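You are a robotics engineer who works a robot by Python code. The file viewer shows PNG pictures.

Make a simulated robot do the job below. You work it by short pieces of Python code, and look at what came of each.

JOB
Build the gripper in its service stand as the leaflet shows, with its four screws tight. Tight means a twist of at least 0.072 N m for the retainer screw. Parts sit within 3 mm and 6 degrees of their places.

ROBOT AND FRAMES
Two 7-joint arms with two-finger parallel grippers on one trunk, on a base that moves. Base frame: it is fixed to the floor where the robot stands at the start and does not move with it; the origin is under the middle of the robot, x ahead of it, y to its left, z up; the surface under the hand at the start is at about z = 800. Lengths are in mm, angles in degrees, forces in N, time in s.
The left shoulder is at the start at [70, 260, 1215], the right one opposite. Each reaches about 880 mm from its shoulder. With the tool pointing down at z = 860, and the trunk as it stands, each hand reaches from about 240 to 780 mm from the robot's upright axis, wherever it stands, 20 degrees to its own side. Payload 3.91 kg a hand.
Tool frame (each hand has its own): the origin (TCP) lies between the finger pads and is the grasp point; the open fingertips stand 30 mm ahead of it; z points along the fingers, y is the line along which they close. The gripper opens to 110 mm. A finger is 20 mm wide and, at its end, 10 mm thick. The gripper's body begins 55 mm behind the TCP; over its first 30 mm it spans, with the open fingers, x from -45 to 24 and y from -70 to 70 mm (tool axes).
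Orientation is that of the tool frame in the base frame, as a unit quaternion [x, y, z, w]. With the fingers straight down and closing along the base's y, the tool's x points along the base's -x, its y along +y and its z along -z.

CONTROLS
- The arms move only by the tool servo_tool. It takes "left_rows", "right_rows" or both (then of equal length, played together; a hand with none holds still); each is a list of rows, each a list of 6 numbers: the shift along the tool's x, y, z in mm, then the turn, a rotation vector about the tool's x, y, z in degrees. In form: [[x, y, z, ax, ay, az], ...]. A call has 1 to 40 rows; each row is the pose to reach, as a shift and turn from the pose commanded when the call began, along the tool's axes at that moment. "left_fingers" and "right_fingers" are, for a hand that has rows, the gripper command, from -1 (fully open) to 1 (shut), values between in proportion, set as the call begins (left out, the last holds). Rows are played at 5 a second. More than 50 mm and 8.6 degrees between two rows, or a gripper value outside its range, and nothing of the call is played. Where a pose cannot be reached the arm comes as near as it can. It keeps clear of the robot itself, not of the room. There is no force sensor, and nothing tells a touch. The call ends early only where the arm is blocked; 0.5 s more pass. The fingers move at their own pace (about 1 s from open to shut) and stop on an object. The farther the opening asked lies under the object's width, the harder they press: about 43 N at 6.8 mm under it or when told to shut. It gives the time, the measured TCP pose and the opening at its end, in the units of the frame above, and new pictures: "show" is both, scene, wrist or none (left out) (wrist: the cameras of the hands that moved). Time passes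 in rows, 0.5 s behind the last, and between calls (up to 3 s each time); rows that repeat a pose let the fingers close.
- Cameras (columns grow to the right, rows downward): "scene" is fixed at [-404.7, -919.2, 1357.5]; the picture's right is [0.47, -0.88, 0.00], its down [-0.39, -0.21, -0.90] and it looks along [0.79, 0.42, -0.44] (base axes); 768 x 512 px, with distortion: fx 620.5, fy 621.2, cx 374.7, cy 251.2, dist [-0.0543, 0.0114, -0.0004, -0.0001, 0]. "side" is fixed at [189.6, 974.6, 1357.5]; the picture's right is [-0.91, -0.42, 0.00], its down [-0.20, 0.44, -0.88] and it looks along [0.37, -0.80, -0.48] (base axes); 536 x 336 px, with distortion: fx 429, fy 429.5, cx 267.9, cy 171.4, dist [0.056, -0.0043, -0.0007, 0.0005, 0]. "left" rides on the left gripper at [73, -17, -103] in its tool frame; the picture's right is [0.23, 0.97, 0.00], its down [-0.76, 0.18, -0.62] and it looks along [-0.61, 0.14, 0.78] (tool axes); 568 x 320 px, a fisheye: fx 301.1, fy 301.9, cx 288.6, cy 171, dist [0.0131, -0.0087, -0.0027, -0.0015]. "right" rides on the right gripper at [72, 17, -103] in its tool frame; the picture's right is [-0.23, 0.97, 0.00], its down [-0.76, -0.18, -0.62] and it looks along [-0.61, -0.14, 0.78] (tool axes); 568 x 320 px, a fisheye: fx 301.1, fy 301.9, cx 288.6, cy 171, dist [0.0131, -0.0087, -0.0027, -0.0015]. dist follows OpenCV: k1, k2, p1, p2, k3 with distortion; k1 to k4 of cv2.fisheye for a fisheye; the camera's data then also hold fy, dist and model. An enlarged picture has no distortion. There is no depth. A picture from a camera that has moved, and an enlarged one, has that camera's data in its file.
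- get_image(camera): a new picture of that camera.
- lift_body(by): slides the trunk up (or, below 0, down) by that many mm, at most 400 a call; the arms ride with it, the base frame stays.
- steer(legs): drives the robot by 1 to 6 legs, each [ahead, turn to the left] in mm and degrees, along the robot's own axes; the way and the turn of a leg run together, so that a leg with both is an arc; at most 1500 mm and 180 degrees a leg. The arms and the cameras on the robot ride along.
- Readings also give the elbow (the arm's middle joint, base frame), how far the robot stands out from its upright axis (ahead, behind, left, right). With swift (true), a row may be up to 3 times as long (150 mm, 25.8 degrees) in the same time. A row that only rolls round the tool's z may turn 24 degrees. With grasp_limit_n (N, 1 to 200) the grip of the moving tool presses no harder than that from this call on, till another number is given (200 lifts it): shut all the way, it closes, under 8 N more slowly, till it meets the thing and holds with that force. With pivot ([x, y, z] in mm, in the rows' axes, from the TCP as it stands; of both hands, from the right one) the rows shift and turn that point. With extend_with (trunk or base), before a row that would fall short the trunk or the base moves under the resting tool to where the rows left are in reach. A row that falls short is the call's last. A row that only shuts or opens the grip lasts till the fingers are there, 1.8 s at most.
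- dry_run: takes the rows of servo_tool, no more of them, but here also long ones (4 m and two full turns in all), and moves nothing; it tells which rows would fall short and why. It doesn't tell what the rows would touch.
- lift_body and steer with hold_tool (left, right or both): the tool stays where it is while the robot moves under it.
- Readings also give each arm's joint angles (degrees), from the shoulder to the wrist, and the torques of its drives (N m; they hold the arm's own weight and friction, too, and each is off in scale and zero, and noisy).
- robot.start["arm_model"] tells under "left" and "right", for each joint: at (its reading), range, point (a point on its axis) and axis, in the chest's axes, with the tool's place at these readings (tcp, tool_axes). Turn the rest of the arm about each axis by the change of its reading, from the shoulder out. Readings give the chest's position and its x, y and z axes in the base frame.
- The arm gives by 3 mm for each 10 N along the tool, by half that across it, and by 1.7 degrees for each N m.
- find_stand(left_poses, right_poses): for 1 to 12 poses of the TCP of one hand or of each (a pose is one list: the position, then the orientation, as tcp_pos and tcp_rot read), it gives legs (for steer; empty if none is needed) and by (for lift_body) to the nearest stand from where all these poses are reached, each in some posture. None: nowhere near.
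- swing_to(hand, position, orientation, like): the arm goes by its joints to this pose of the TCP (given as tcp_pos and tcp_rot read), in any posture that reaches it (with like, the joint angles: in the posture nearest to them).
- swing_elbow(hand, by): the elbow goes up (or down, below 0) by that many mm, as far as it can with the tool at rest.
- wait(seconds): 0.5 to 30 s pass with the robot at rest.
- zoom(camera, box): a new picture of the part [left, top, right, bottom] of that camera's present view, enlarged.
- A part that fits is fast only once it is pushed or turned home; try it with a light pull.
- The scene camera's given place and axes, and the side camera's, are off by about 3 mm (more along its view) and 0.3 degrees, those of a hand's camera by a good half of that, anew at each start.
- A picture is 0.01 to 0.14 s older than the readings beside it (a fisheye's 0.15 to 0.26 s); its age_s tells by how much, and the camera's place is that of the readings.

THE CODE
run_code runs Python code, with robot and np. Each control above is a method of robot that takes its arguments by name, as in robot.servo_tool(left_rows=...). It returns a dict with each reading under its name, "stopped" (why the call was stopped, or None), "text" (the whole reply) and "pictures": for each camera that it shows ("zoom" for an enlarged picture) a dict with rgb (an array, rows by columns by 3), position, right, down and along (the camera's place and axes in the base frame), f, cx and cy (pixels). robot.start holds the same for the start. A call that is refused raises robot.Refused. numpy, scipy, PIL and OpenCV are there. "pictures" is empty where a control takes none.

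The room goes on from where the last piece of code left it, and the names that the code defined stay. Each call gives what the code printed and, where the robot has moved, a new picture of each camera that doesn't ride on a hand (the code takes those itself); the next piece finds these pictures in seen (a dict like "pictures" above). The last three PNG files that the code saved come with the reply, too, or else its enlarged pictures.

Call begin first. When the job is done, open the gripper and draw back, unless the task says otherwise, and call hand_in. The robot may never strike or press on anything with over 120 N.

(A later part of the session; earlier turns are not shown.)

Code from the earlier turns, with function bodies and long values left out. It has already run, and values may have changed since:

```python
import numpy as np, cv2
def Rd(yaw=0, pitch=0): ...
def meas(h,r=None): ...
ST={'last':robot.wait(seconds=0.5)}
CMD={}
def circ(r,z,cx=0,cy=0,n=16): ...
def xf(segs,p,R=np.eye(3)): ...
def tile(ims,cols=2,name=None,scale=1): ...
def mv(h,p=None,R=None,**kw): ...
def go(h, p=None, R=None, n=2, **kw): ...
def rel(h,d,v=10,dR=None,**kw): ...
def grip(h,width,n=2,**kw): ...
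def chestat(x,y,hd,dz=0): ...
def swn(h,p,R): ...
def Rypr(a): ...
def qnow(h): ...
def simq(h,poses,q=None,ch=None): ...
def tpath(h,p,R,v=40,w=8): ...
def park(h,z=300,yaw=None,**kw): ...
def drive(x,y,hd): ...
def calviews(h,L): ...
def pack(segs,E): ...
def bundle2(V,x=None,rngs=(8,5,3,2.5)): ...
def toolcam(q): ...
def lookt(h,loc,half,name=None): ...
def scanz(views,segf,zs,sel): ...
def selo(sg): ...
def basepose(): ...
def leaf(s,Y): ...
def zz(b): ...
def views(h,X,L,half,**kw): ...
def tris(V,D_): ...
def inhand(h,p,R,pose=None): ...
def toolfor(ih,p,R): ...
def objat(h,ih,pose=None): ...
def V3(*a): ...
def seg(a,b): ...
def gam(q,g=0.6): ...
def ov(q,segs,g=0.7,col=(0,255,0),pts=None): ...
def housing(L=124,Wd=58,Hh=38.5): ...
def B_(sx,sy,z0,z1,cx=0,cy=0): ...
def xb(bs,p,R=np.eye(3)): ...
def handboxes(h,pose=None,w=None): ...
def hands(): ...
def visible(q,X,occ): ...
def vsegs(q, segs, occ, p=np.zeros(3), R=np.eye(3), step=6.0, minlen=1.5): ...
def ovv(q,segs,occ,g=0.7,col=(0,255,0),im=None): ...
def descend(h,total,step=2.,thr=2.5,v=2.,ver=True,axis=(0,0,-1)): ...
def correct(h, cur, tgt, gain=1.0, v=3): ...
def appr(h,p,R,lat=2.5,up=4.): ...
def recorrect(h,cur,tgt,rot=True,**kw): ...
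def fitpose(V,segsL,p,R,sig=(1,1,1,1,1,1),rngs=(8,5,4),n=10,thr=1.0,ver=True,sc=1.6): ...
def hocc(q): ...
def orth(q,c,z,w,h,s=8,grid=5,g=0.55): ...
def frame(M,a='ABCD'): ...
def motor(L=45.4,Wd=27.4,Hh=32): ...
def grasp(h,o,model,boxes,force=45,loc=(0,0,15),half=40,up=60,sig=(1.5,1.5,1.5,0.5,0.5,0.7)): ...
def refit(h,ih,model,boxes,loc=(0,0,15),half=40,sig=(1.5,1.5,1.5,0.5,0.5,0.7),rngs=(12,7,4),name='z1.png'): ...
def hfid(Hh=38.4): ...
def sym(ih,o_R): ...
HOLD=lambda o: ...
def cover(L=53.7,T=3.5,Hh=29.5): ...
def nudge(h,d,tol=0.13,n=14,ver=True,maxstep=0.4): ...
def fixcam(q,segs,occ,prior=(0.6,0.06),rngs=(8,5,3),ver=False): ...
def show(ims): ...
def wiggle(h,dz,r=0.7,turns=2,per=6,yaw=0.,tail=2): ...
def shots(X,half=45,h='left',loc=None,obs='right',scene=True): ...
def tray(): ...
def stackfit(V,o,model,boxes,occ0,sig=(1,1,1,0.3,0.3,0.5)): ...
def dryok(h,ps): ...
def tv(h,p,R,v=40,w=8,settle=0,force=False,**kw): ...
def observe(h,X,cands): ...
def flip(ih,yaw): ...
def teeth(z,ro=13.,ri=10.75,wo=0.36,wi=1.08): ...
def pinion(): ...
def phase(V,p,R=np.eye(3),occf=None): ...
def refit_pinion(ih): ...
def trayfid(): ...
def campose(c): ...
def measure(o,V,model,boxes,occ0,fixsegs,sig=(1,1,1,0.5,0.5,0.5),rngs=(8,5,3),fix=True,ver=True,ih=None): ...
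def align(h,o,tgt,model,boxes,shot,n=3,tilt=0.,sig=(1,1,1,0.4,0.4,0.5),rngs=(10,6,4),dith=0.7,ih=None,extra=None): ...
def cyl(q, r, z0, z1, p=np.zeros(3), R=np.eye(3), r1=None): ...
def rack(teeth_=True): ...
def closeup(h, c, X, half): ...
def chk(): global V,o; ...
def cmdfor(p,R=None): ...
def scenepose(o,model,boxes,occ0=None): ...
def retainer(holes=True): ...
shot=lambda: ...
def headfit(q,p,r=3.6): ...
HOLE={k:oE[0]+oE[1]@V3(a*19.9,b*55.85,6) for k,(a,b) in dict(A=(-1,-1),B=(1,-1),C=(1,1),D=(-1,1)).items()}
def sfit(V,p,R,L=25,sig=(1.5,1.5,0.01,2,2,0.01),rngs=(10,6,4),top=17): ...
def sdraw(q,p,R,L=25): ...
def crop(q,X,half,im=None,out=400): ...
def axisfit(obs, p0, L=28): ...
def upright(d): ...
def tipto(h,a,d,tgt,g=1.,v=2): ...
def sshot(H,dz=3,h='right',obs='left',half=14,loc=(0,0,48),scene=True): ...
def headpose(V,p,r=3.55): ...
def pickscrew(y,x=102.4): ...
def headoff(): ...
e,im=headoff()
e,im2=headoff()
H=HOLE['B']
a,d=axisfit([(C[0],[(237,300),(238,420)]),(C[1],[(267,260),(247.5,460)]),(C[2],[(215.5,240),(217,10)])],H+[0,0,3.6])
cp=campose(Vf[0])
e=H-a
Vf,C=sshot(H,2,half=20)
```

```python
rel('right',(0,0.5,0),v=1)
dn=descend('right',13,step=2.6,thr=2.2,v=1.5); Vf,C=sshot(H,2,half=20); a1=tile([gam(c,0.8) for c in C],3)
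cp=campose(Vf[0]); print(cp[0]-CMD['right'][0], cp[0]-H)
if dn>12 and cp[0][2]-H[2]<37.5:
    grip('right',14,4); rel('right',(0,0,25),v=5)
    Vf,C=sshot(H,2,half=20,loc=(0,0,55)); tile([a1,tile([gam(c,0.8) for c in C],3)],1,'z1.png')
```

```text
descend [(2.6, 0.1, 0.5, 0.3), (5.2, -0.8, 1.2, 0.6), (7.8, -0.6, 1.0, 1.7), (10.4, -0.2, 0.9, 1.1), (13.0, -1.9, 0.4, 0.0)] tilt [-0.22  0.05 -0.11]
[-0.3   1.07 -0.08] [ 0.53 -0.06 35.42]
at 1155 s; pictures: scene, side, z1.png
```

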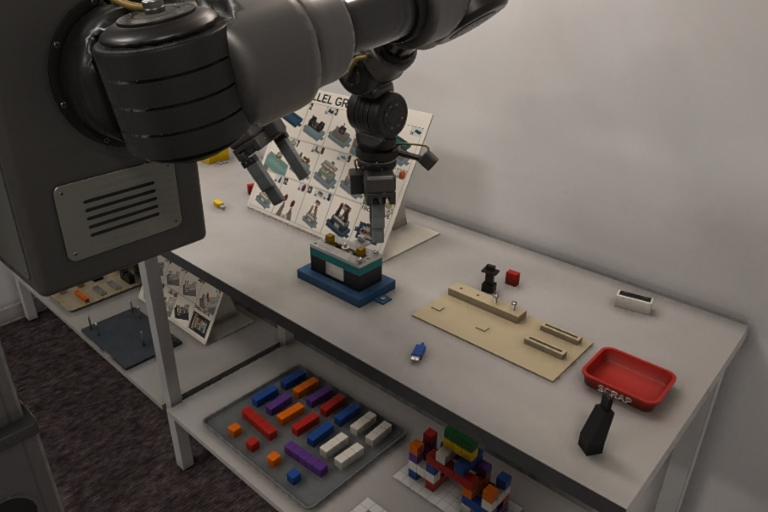

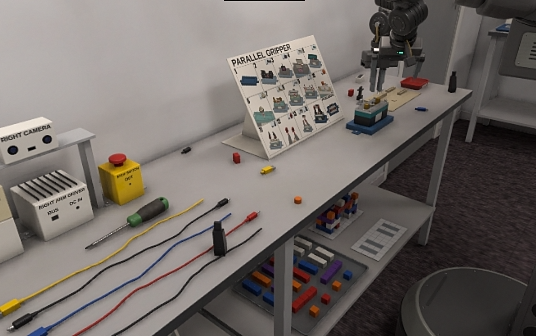

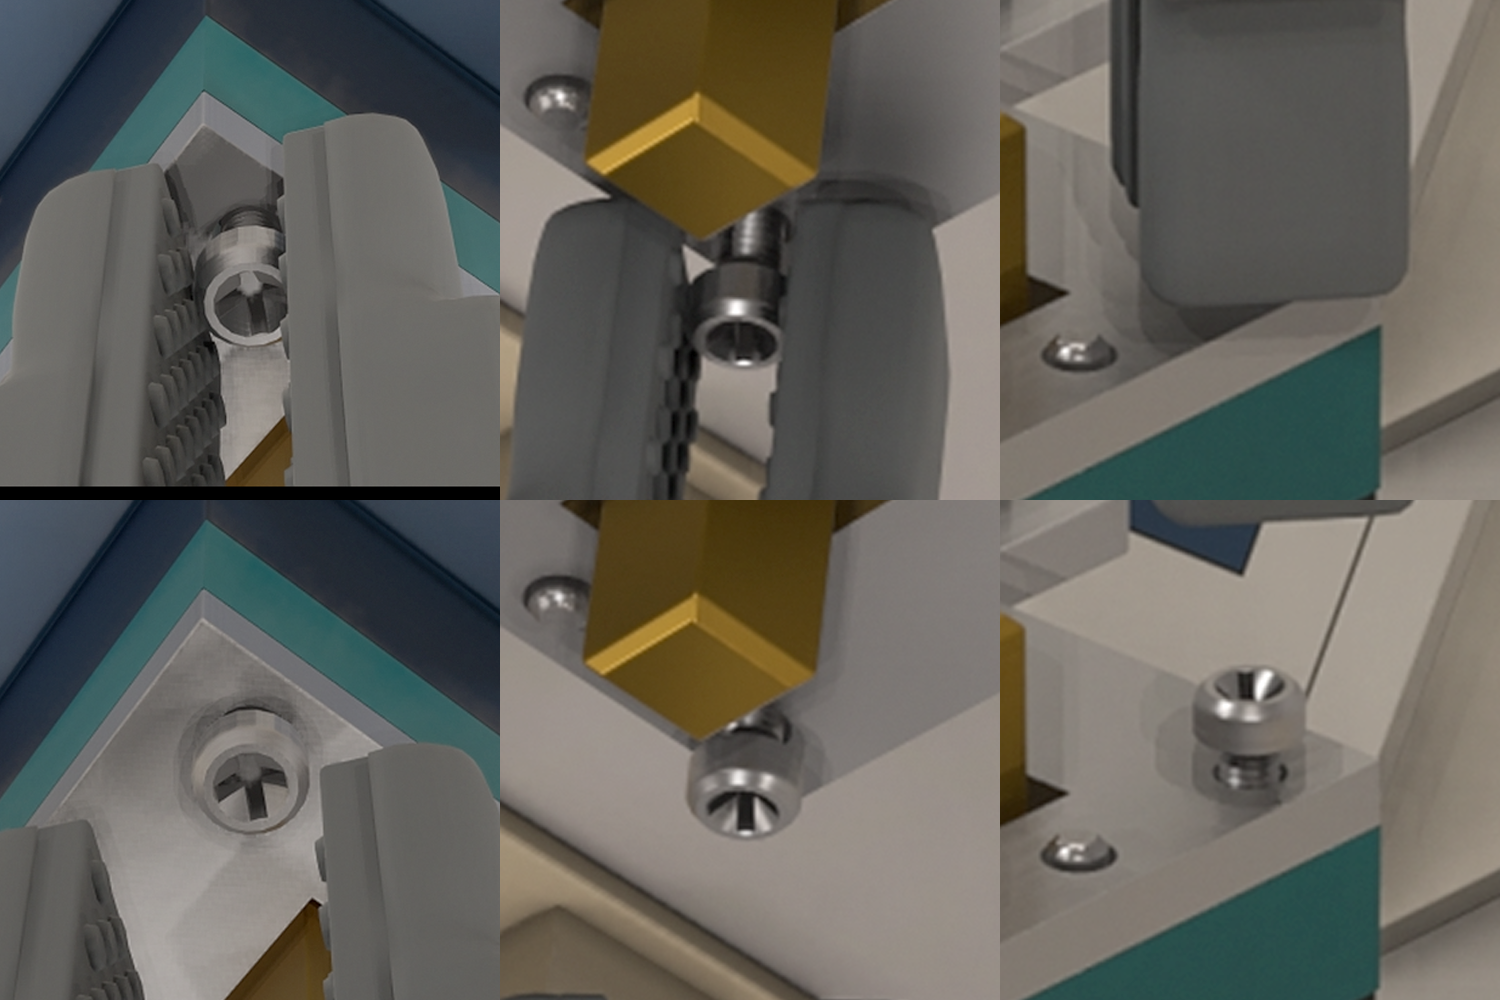

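```python
mv('right',CMD['right'][0]+[0,0,45])
H=HOLE['C']; observe('left',H+[0,0,8],[(-60,32,310,20),(-60,35,330,20),(-50,35,330,20)])
pickscrew(-253.7,101.6)
```

```text
observer (-60, 32, 310, 20) [-43.59 167.02 218.81]
[ 1.48 -0.61  0.  ]
at 1165 s; pictures: scene, side, z1.png
```

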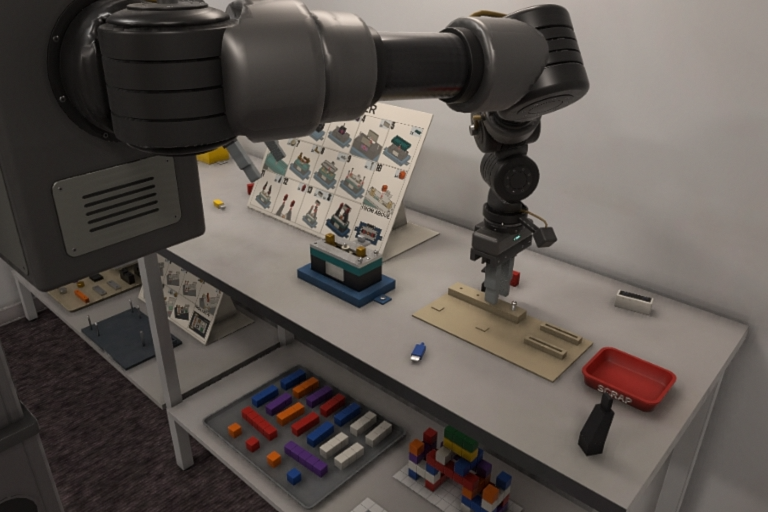

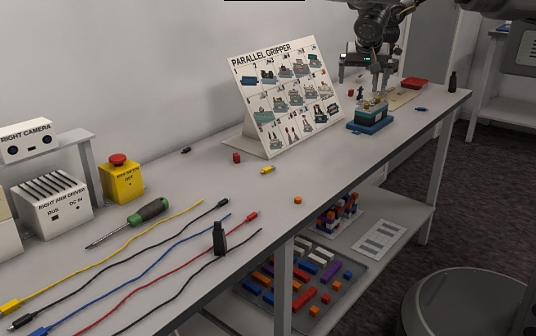

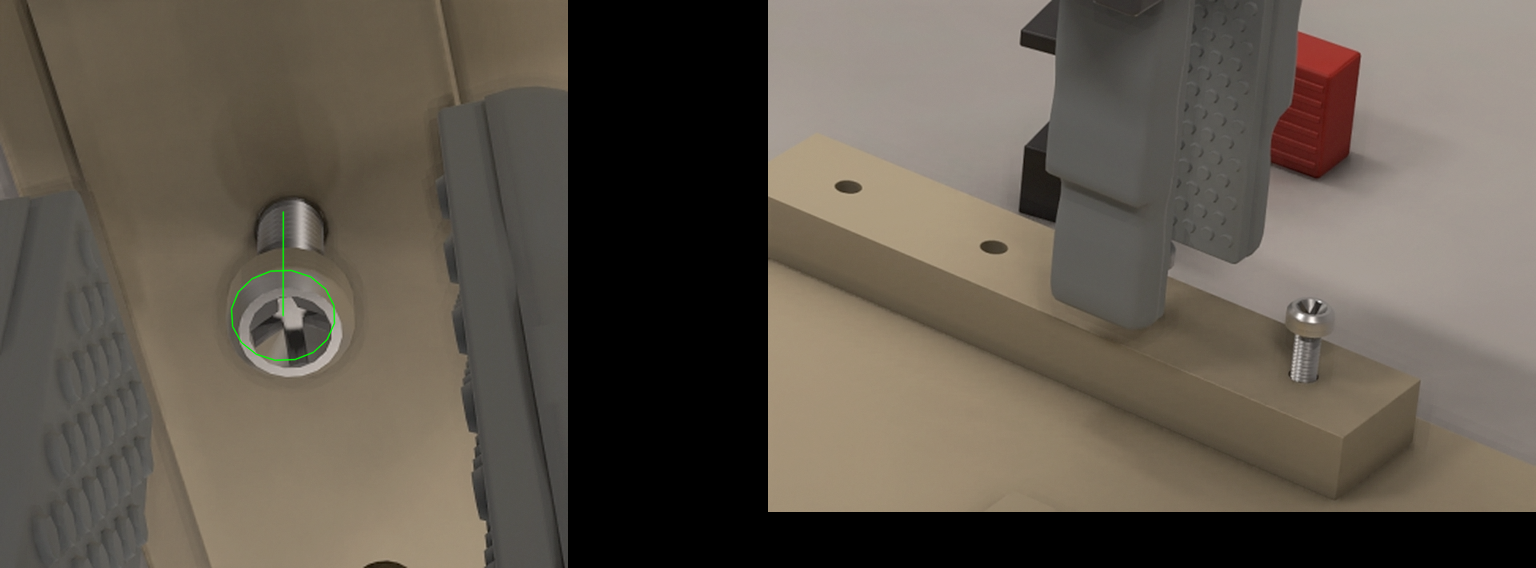

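```python
rel('right',(-0.2,0.6,0),v=1)
print(grip('right',0,8,grasp_limit_n=25)); e,im2=headoff(); print(e)
rel('right',(0,0,8),v=2); rel('right',(0,0,14),v=3); rel('right',(0,0,95),v=20); print(ST['last']['right_width'])
tv('right',V3(20,-60,175),Rd(50)); tv('right',H+[0,0,100],Rd(40)); go('right',H+[0,0,62],Rd(40),n=2,v=10); rel('right',(0,0,-5),v=2)
Vf,C=sshot(H,4)
```

```text
7.9
[-0.39 -0.44 24.69]
7.9
at 1180 s; pictures: scene, side, z1.png
```

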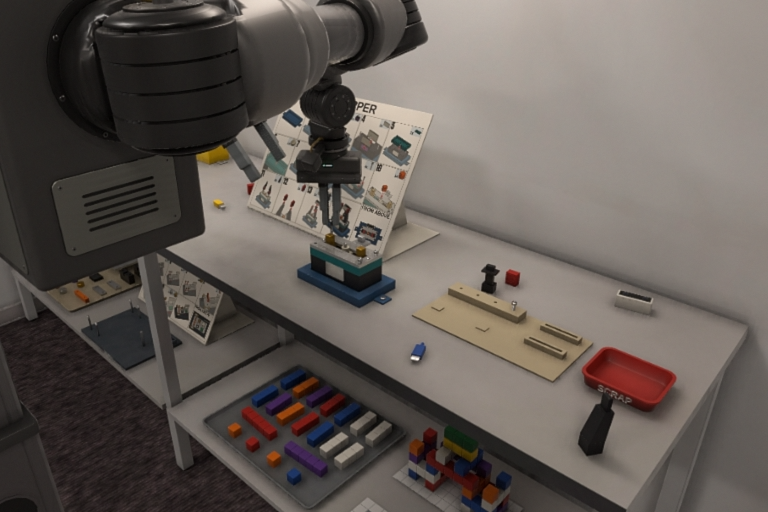

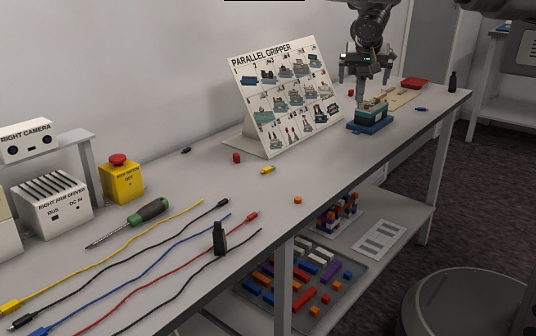

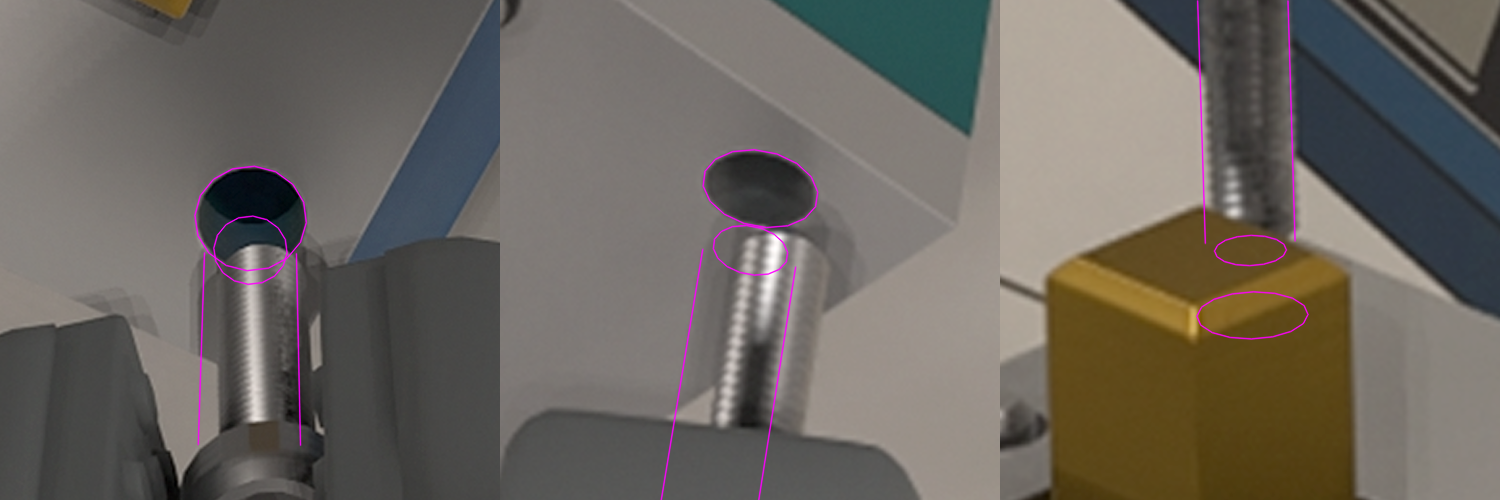

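```python
a,d=axisfit([(C[0],[(265,300),(265.5,410)]),(C[1],[(279.5,270),(258,420)]),(C[2],[(246.5,10),(253,200)])],H+[0,0,4])
print(a-H,np.degrees(d[:2])); cp=campose(Vf[0]); print('tool',cp[0]-CMD['right'][0],'tip in tool',cp[1].T@(a-cp[0]), meas('right')[0]-CMD['right'][0])
e=H-a; rel('right',(e[0]*0.8,e[1]*0.8,-1.8),v=1); Vf,C=sshot(H,2)
```

```text
axis res [-0.22 -0.15  0.04  0.09  0.19  0.22  0.01  0.01]
[1.24 1.26 4.  ] [0.65 0.78]
tool [ 0.94  1.12 -0.16] tip in tool [-0.44 -0.2  52.84] [1.94 1.47 0.35]
at 1181 s; pictures: scene, side, z1.png
```

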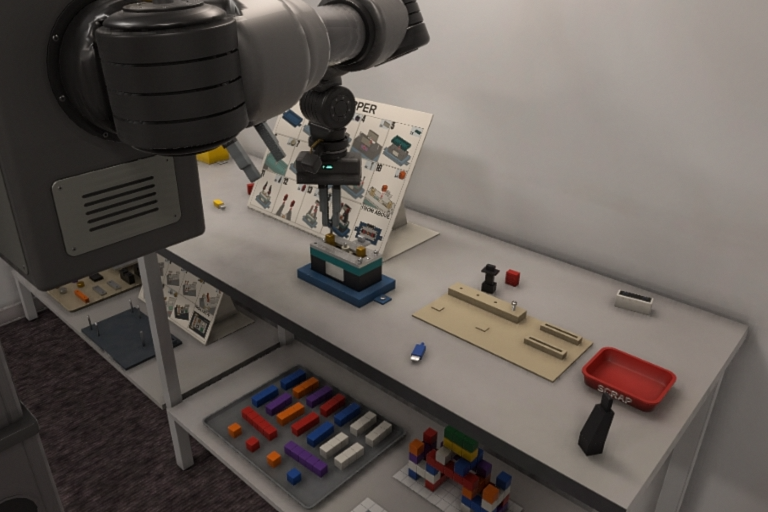

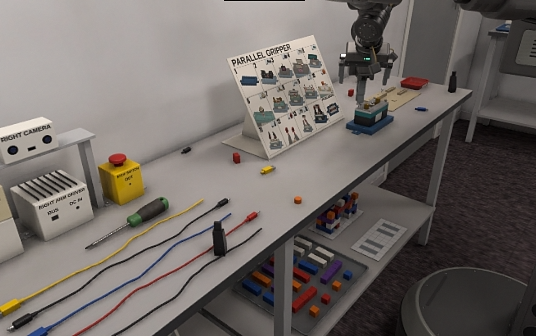

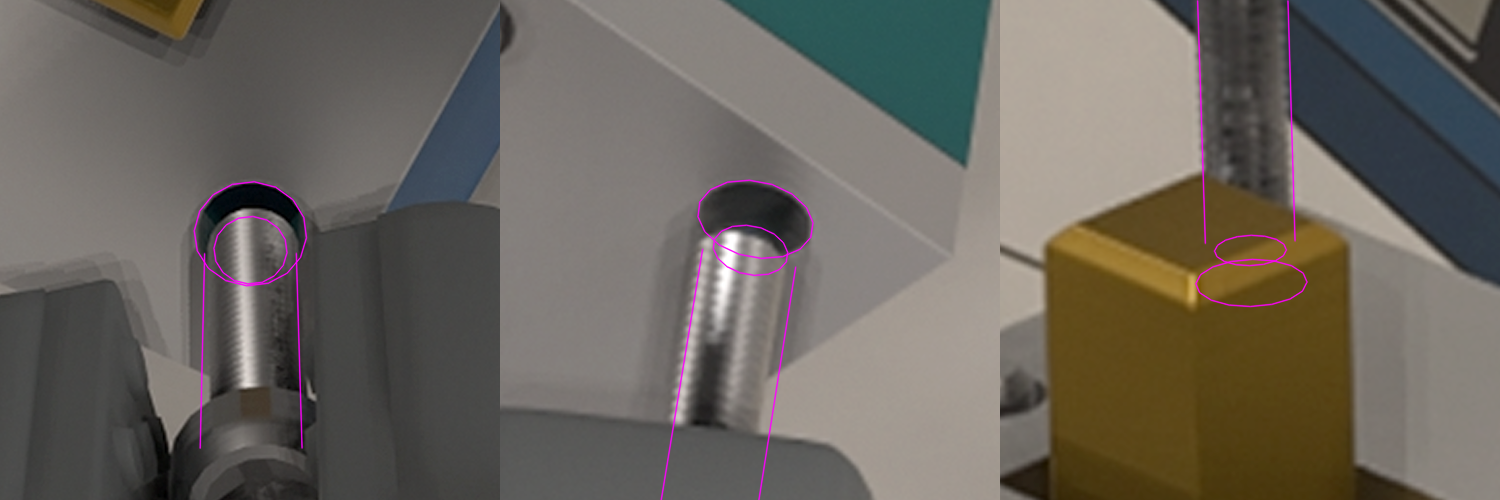

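```python
rel('right',(0.35,0.05,-1),v=1)
descend('right',6,step=3,thr=2.2,v=1.5); Vf,C=sshot(H,2,half=20); cp=campose(Vf[0]); print(cp[0]-CMD['right'][0],cp[0]-H)
```

```text
descend [(3, 1.0, 1.8, 1.0), (6, -0.5, 0.8, 0.2)] tilt [ 0.1   0.05 -0.11]
[0.89 1.42 0.  ] [ 0.25  0.46 48.2 ]
at 1184 s; pictures: scene, side, z1.png
```

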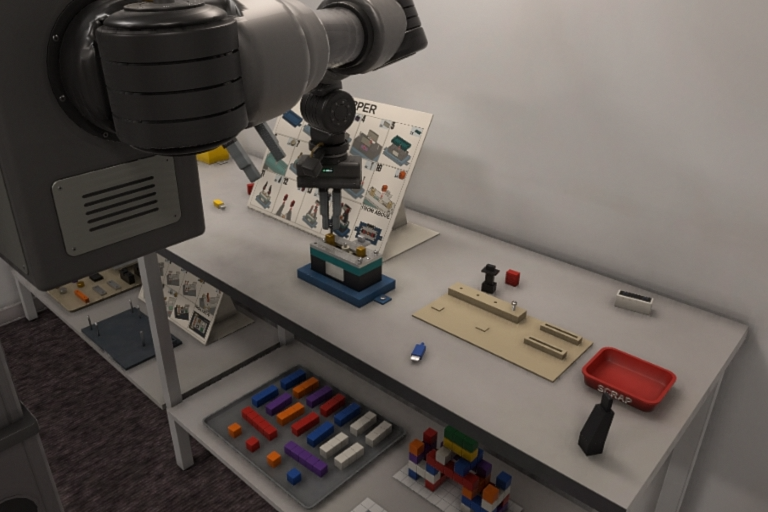

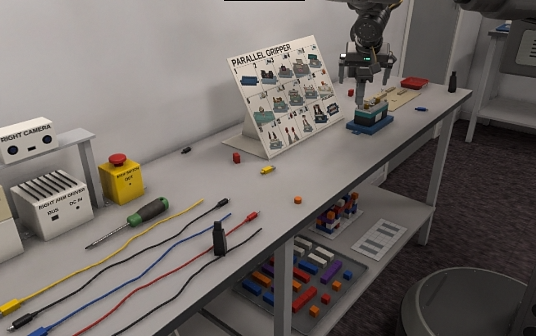

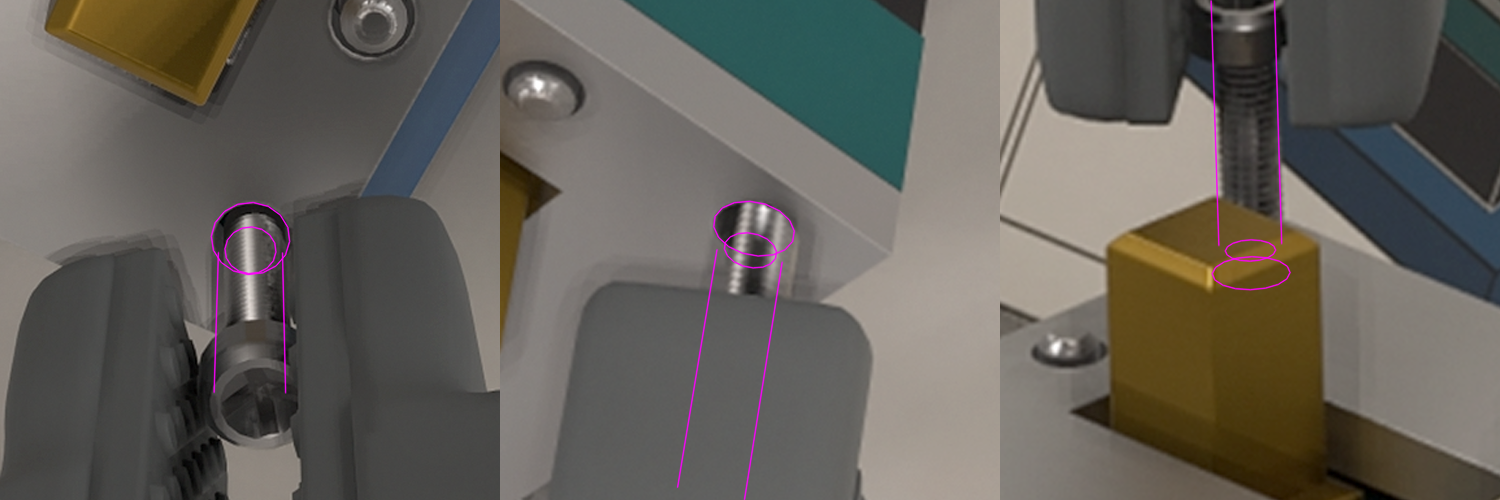

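```python
e,im3=headoff(); print(e, ST['last']['right_width'])
C2=[crop(q,H+[0,0,1],8,out=568) for q in Vf[:2]]
tile([im2,im3]+[gam(c,0.6) for c in C2],2,'z1.png')
```

```text
[ 0.02 -0.37 24.69] 7.9
at 1184 s; pictures: z1.png
```

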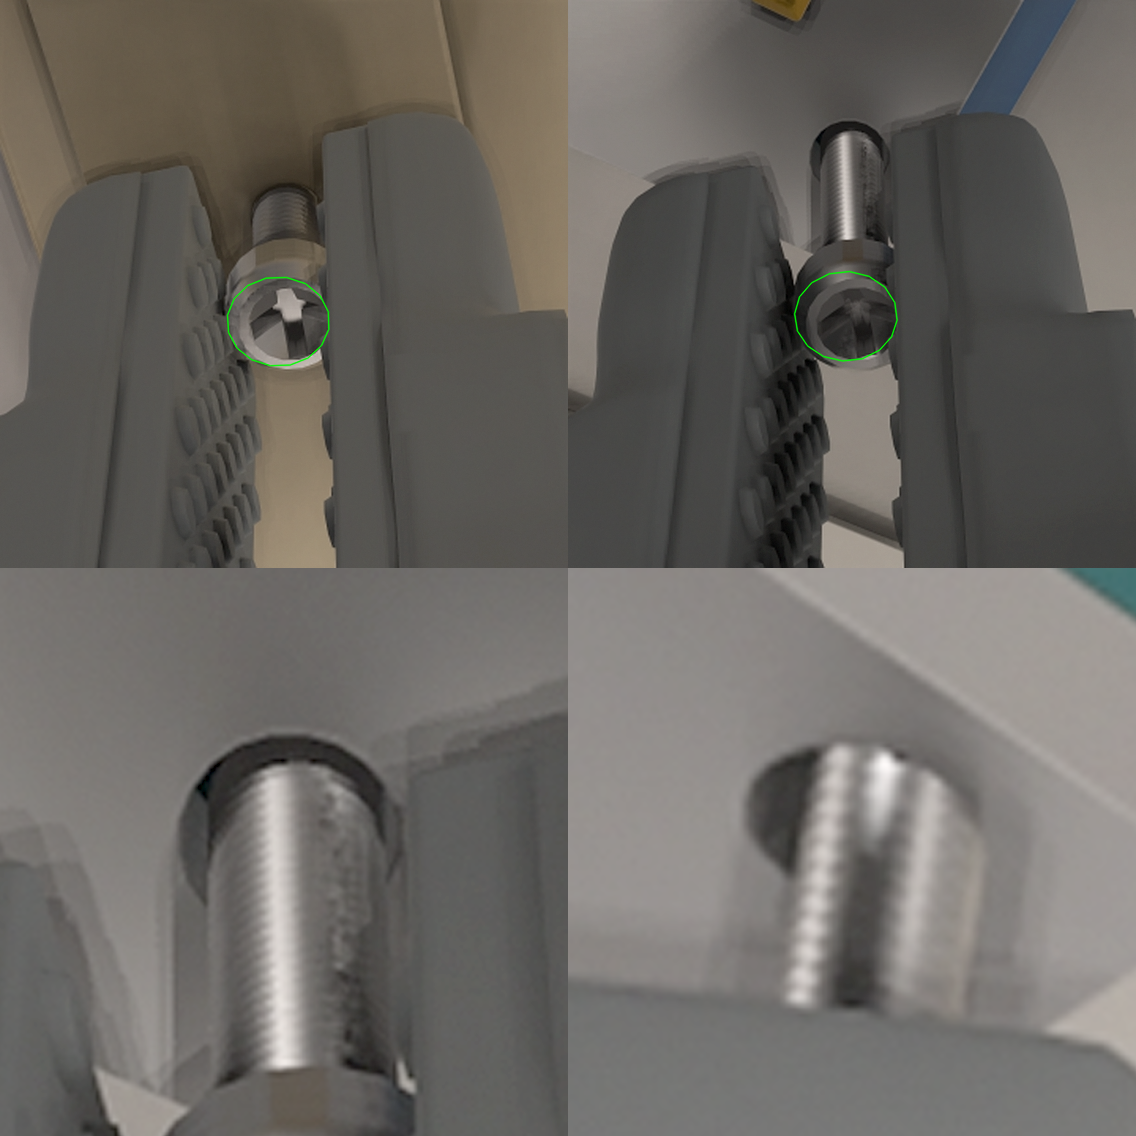

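```python
rel('right',(-0.5,-0.5,0),v=1)
def finish_screw(H,dist):
    dn=descend('right',dist,step=dist/5,thr=2.3,v=1.5); Vf,C=sshot(H,2,half=20); a1=tile([gam(c,0.8) for c in C],3)
    cp=campose(Vf[0]); print(cp[0]-CMD['right'][0], cp[0]-H)
    if dn>dist-1 and cp[0][2]-H[2]<37.5:
        grip('right',14,4); rel('right',(0,0,25),v=5)
        Vf,C=sshot(H,2,half=20,loc=(0,0,55)); tile([a1,tile([gam(c,0.8) for c in C],3)],1,'z1.png')
    return Vf,C
Vf,C=finish_screw(H,13)
```

```text
descend [(2.6, 0.6, 1.2, 0.6), (5.2, -0.5, 1.3, 1.0), (7.8, 0.3, 0.5, 0.9), (10.4, 0.9, 0.1, 0.2), (13.0, 0.6, 0.4, -0.3)] tilt [ 0.1   0.05 -0.11]
[ 1.21 -0.03 -0.65] [ 0.07 -1.49 34.55]
at 1192 s; pictures: scene, side, z1.png
```

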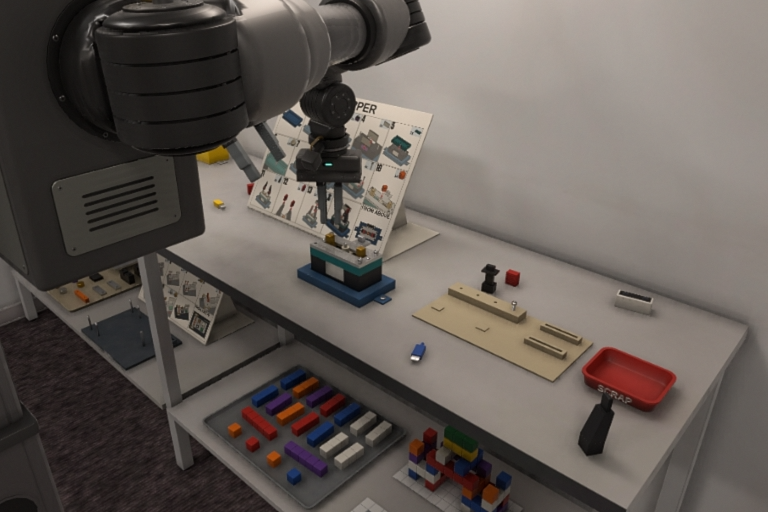

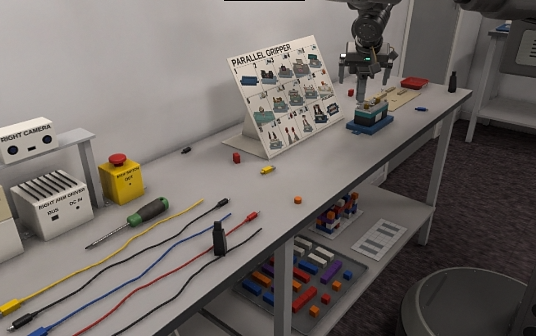

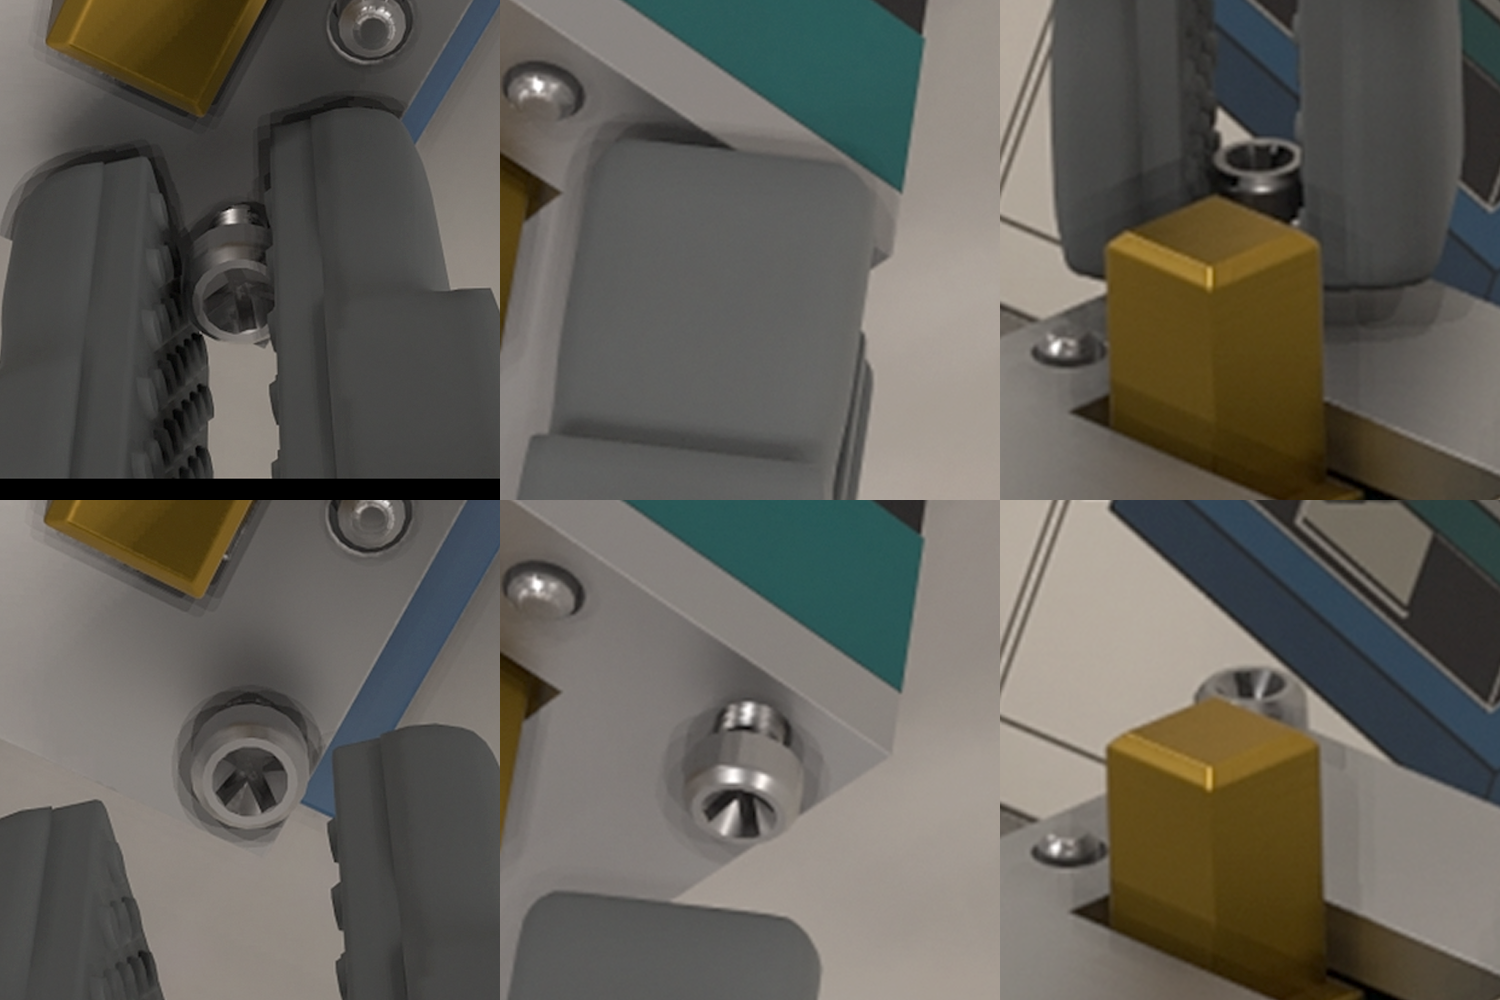

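```python
mv('right',CMD['right'][0]+[0,0,50]); tv('right',V3(20,-60,175),Rd(60))
H=HOLE['D']; observe('left',H+[0,0,8],[(-60,32,310,20),(-60,35,330,20),(-50,35,330,20)])
pickscrew(-288.6,101.6)
```

```text
observer (-60, 32, 310, 20) [-83.39 167.06 218.8 ]
[ 1.03 -0.79 -0.1 ]
at 1202 s; pictures: scene, side, z1.png
```

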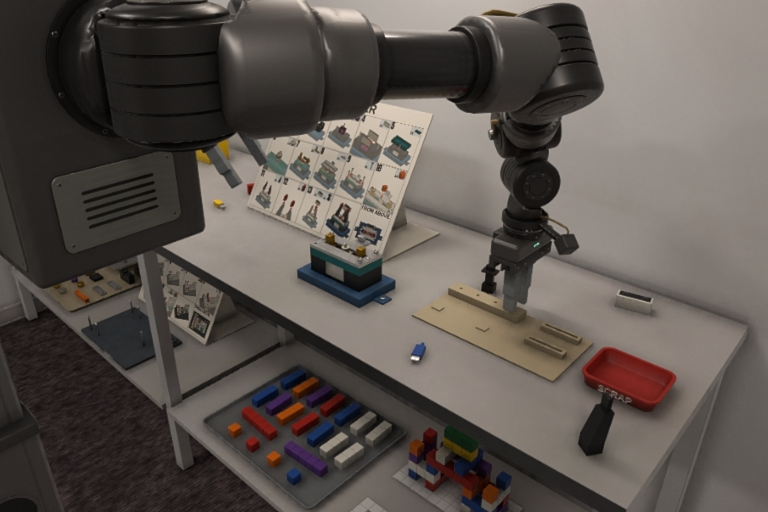

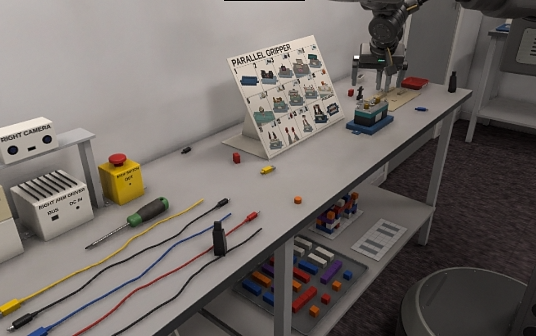

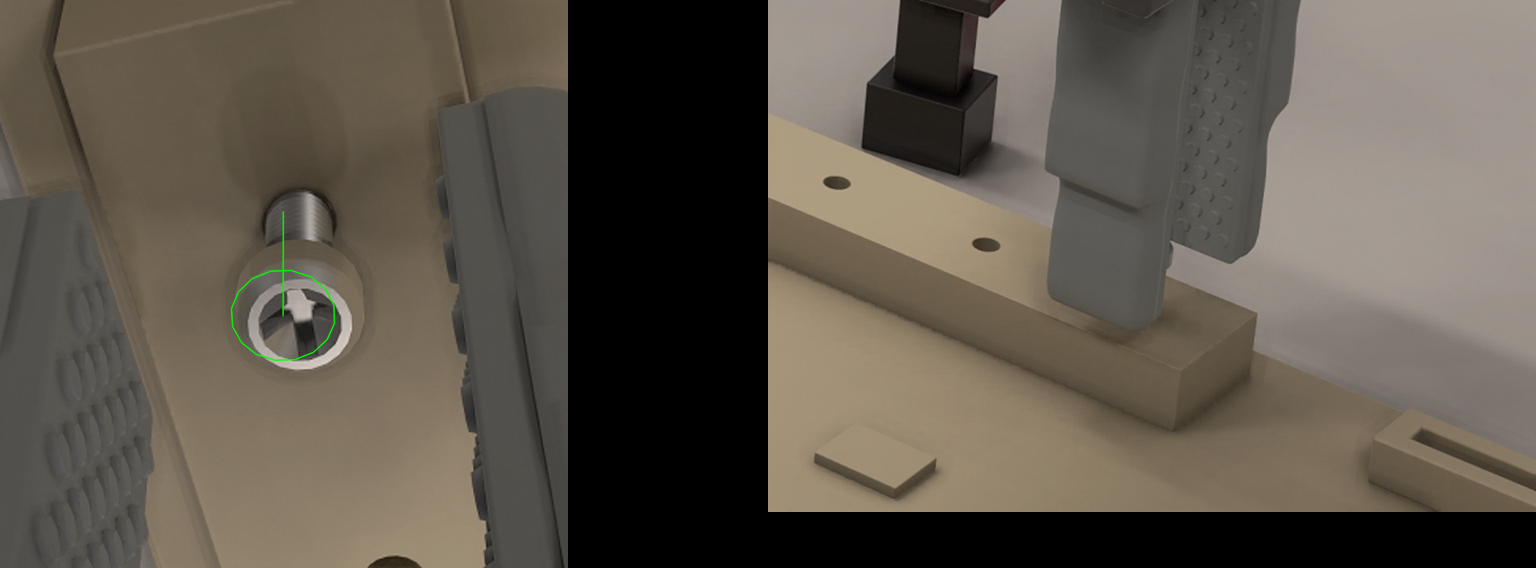

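```python
rel('right',(-1.0,0.3,0),v=1)
print(grip('right',0,8,grasp_limit_n=25))
rel('right',(0,0,8),v=2); rel('right',(0,0,14),v=3); rel('right',(0,0,95),v=20); print(ST['last']['right_width'])
tv('right',V3(0,-80,175),Rd(140)); tv('right',H+[0,0,100],Rd(140)); go('right',H+[0,0,62],Rd(140),n=2,v=10); rel('right',(0,0,-5),v=2)
Vf,C=sshot(H,4)
```

```text
7.9
7.9
at 1217 s; pictures: scene, side, z1.png
```

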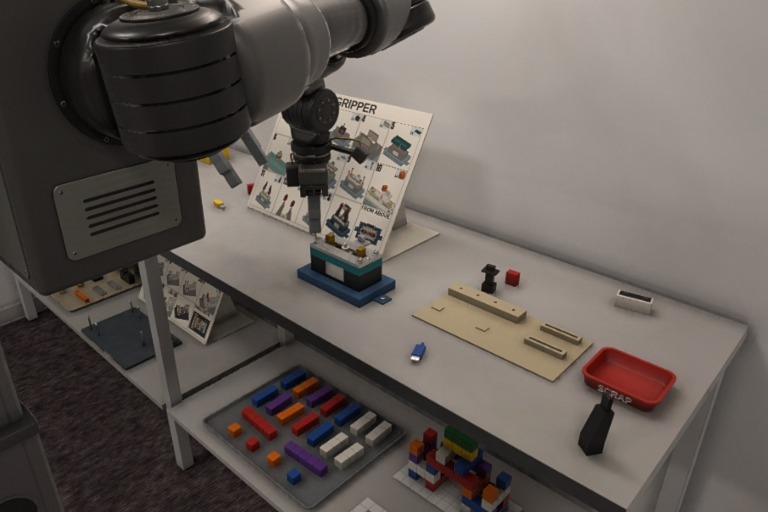

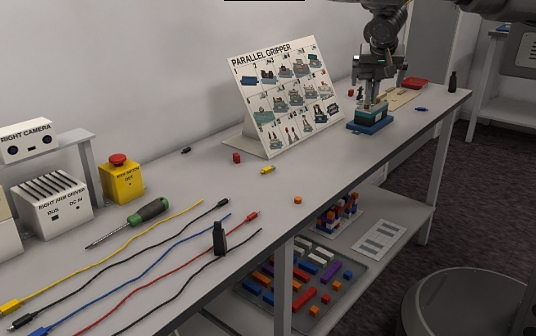

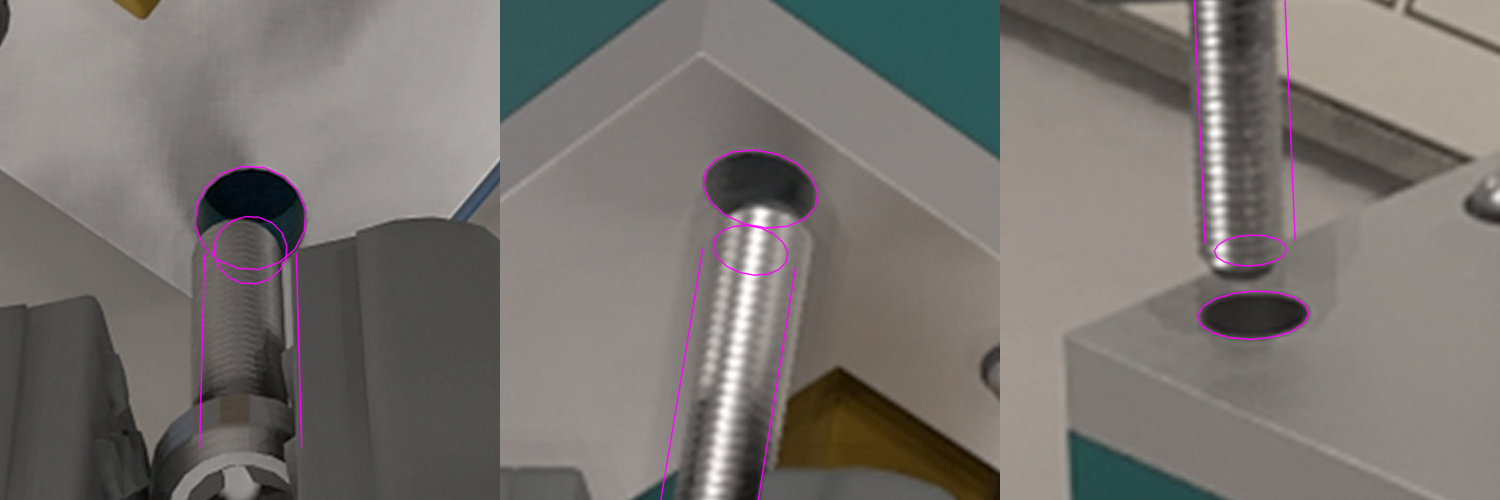

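```python
a,d=axisfit([(C[0],[(237,280),(238.5,390)]),(C[1],[(260,270),(227,480)]),(C[2],[(234,20),(241,230)])],H+[0,0,3.4])
print(a-H,np.degrees(d[:2])); cp=campose(Vf[0]); print('tool',cp[0]-CMD['right'][0],'tip in tool',cp[1].T@(a-cp[0]), meas('right')[0]-CMD['right'][0])
e=H-a; rel('right',(e[0]*0.7,e[1]*0.7,-1.5),v=1); Vf,C=sshot(H,2)
```

```text
axis res [-0.01 -0.1  -0.01 -0.11 -0.01 -0.    0.   -0.  ]
[0.21 0.94 3.4 ] [ 0.22 -0.57]
tool [ 0.36  0.75 -0.95] tip in tool [-0.24  0.12 52.65] [0.36 0.31 0.26]
at 1219 s; pictures: scene, side, z1.png
```

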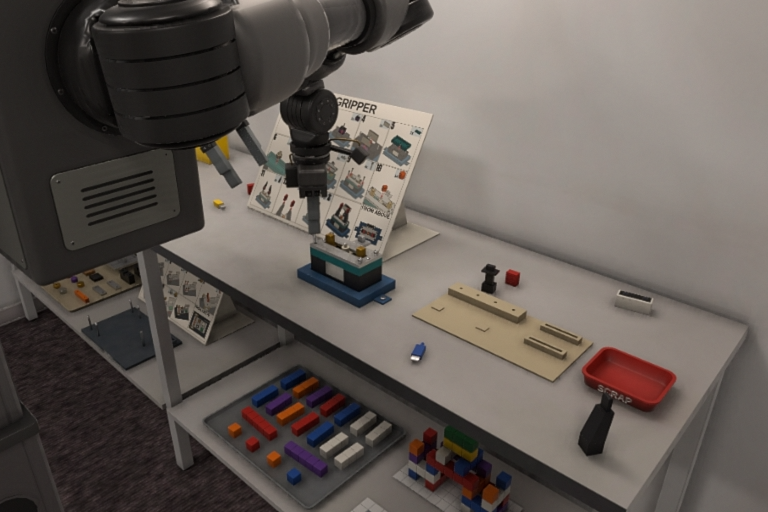

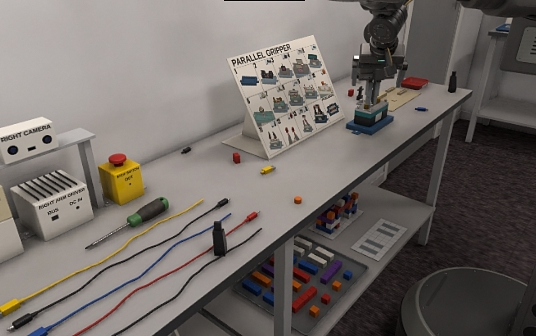

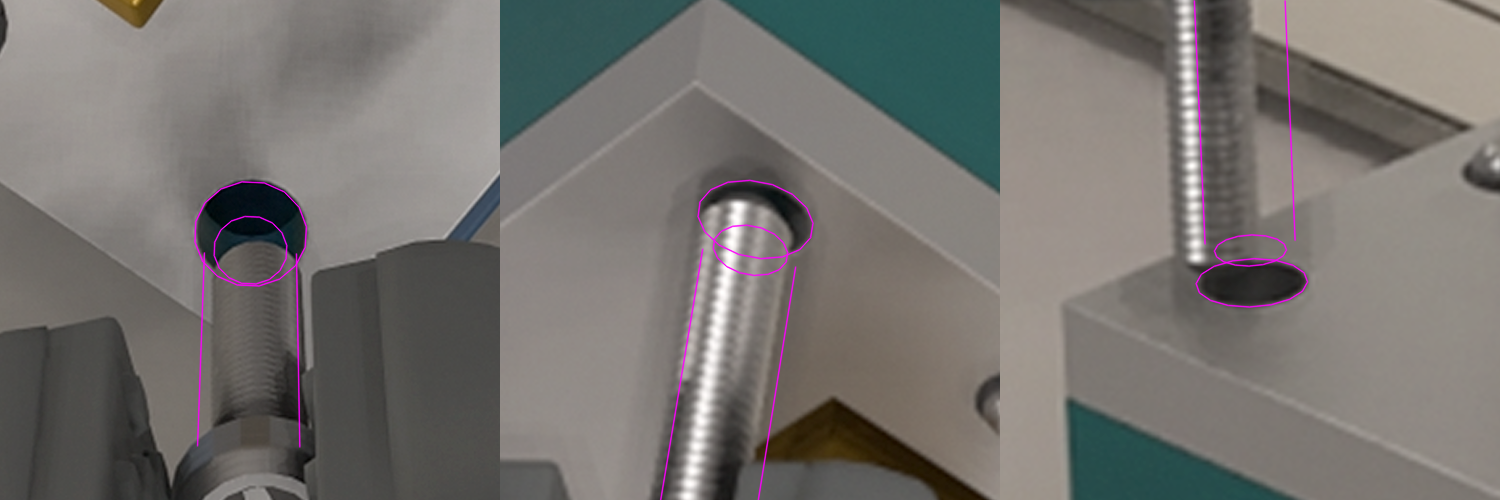

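```python
a,d=axisfit([(C[0],[(257,300),(259,410)]),(C[1],[(240,260),(201.5,480)]),(C[2],[(208.5,20),(217,230)])],H+[0,0,1.6])
print(a-H,np.degrees(d[:2])); cp=campose(Vf[0]); print('tool',cp[0]-CMD['right'][0],'tip in tool',cp[1].T@(a-cp[0]), meas('right')[0]-CMD['right'][0])
e=H-a; rel('right',(e[0]*0.7,e[1]*0.7,0.3),v=1); Vf,C=sshot(H,2)
```

```text
axis res [-0.02 -0.04 -0.02 -0.03 -0.   -0.   -0.   -0.  ]
[-1.31  1.21  1.6 ] [-0.26 -0.56]
tool [-1.06  1.76 -1.35] tip in tool [-0.11  0.1  52.55] [-1.37  1.4  -0.54]
at 1220 s; pictures: scene, side, z1.png
```

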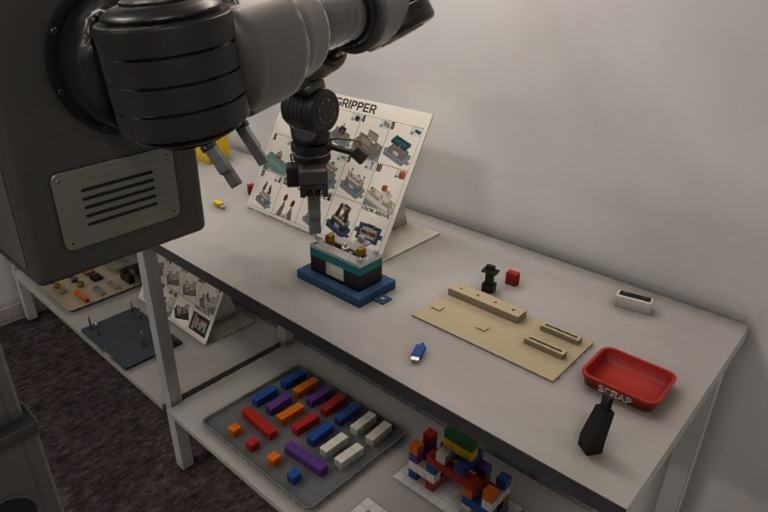

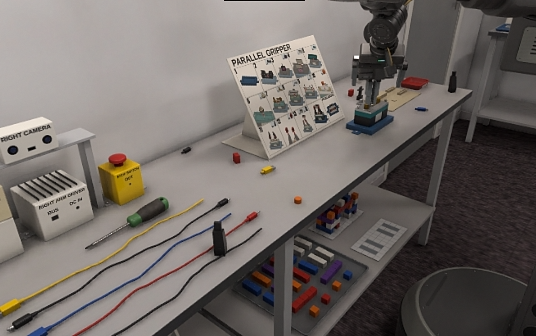

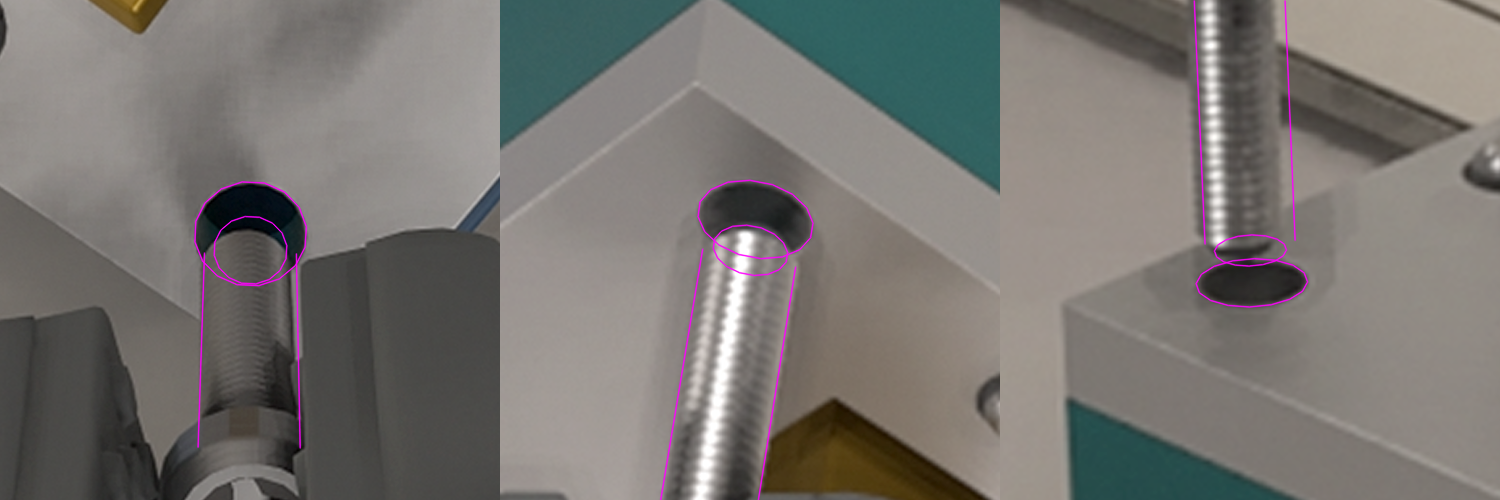

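```python
rel('right',(0.2,-0.25,-1.5),v=1)
descend('right',6,step=3,thr=2.2,v=1.5); Vf,C=sshot(H,2,half=20); cp=campose(Vf[0]); print(cp[0]-CMD['right'][0],cp[0]-H)
```

```text
descend [(3, -0.8, 0.8, 1.0), (6, 0.7, 0.0, 1.9)] tilt [ 0.2  -0.16 -0.06]
[-0.49  0.79  0.02] [ 0.48 -0.97 48.32]
at 1223 s; pictures: scene, side, z1.png
```

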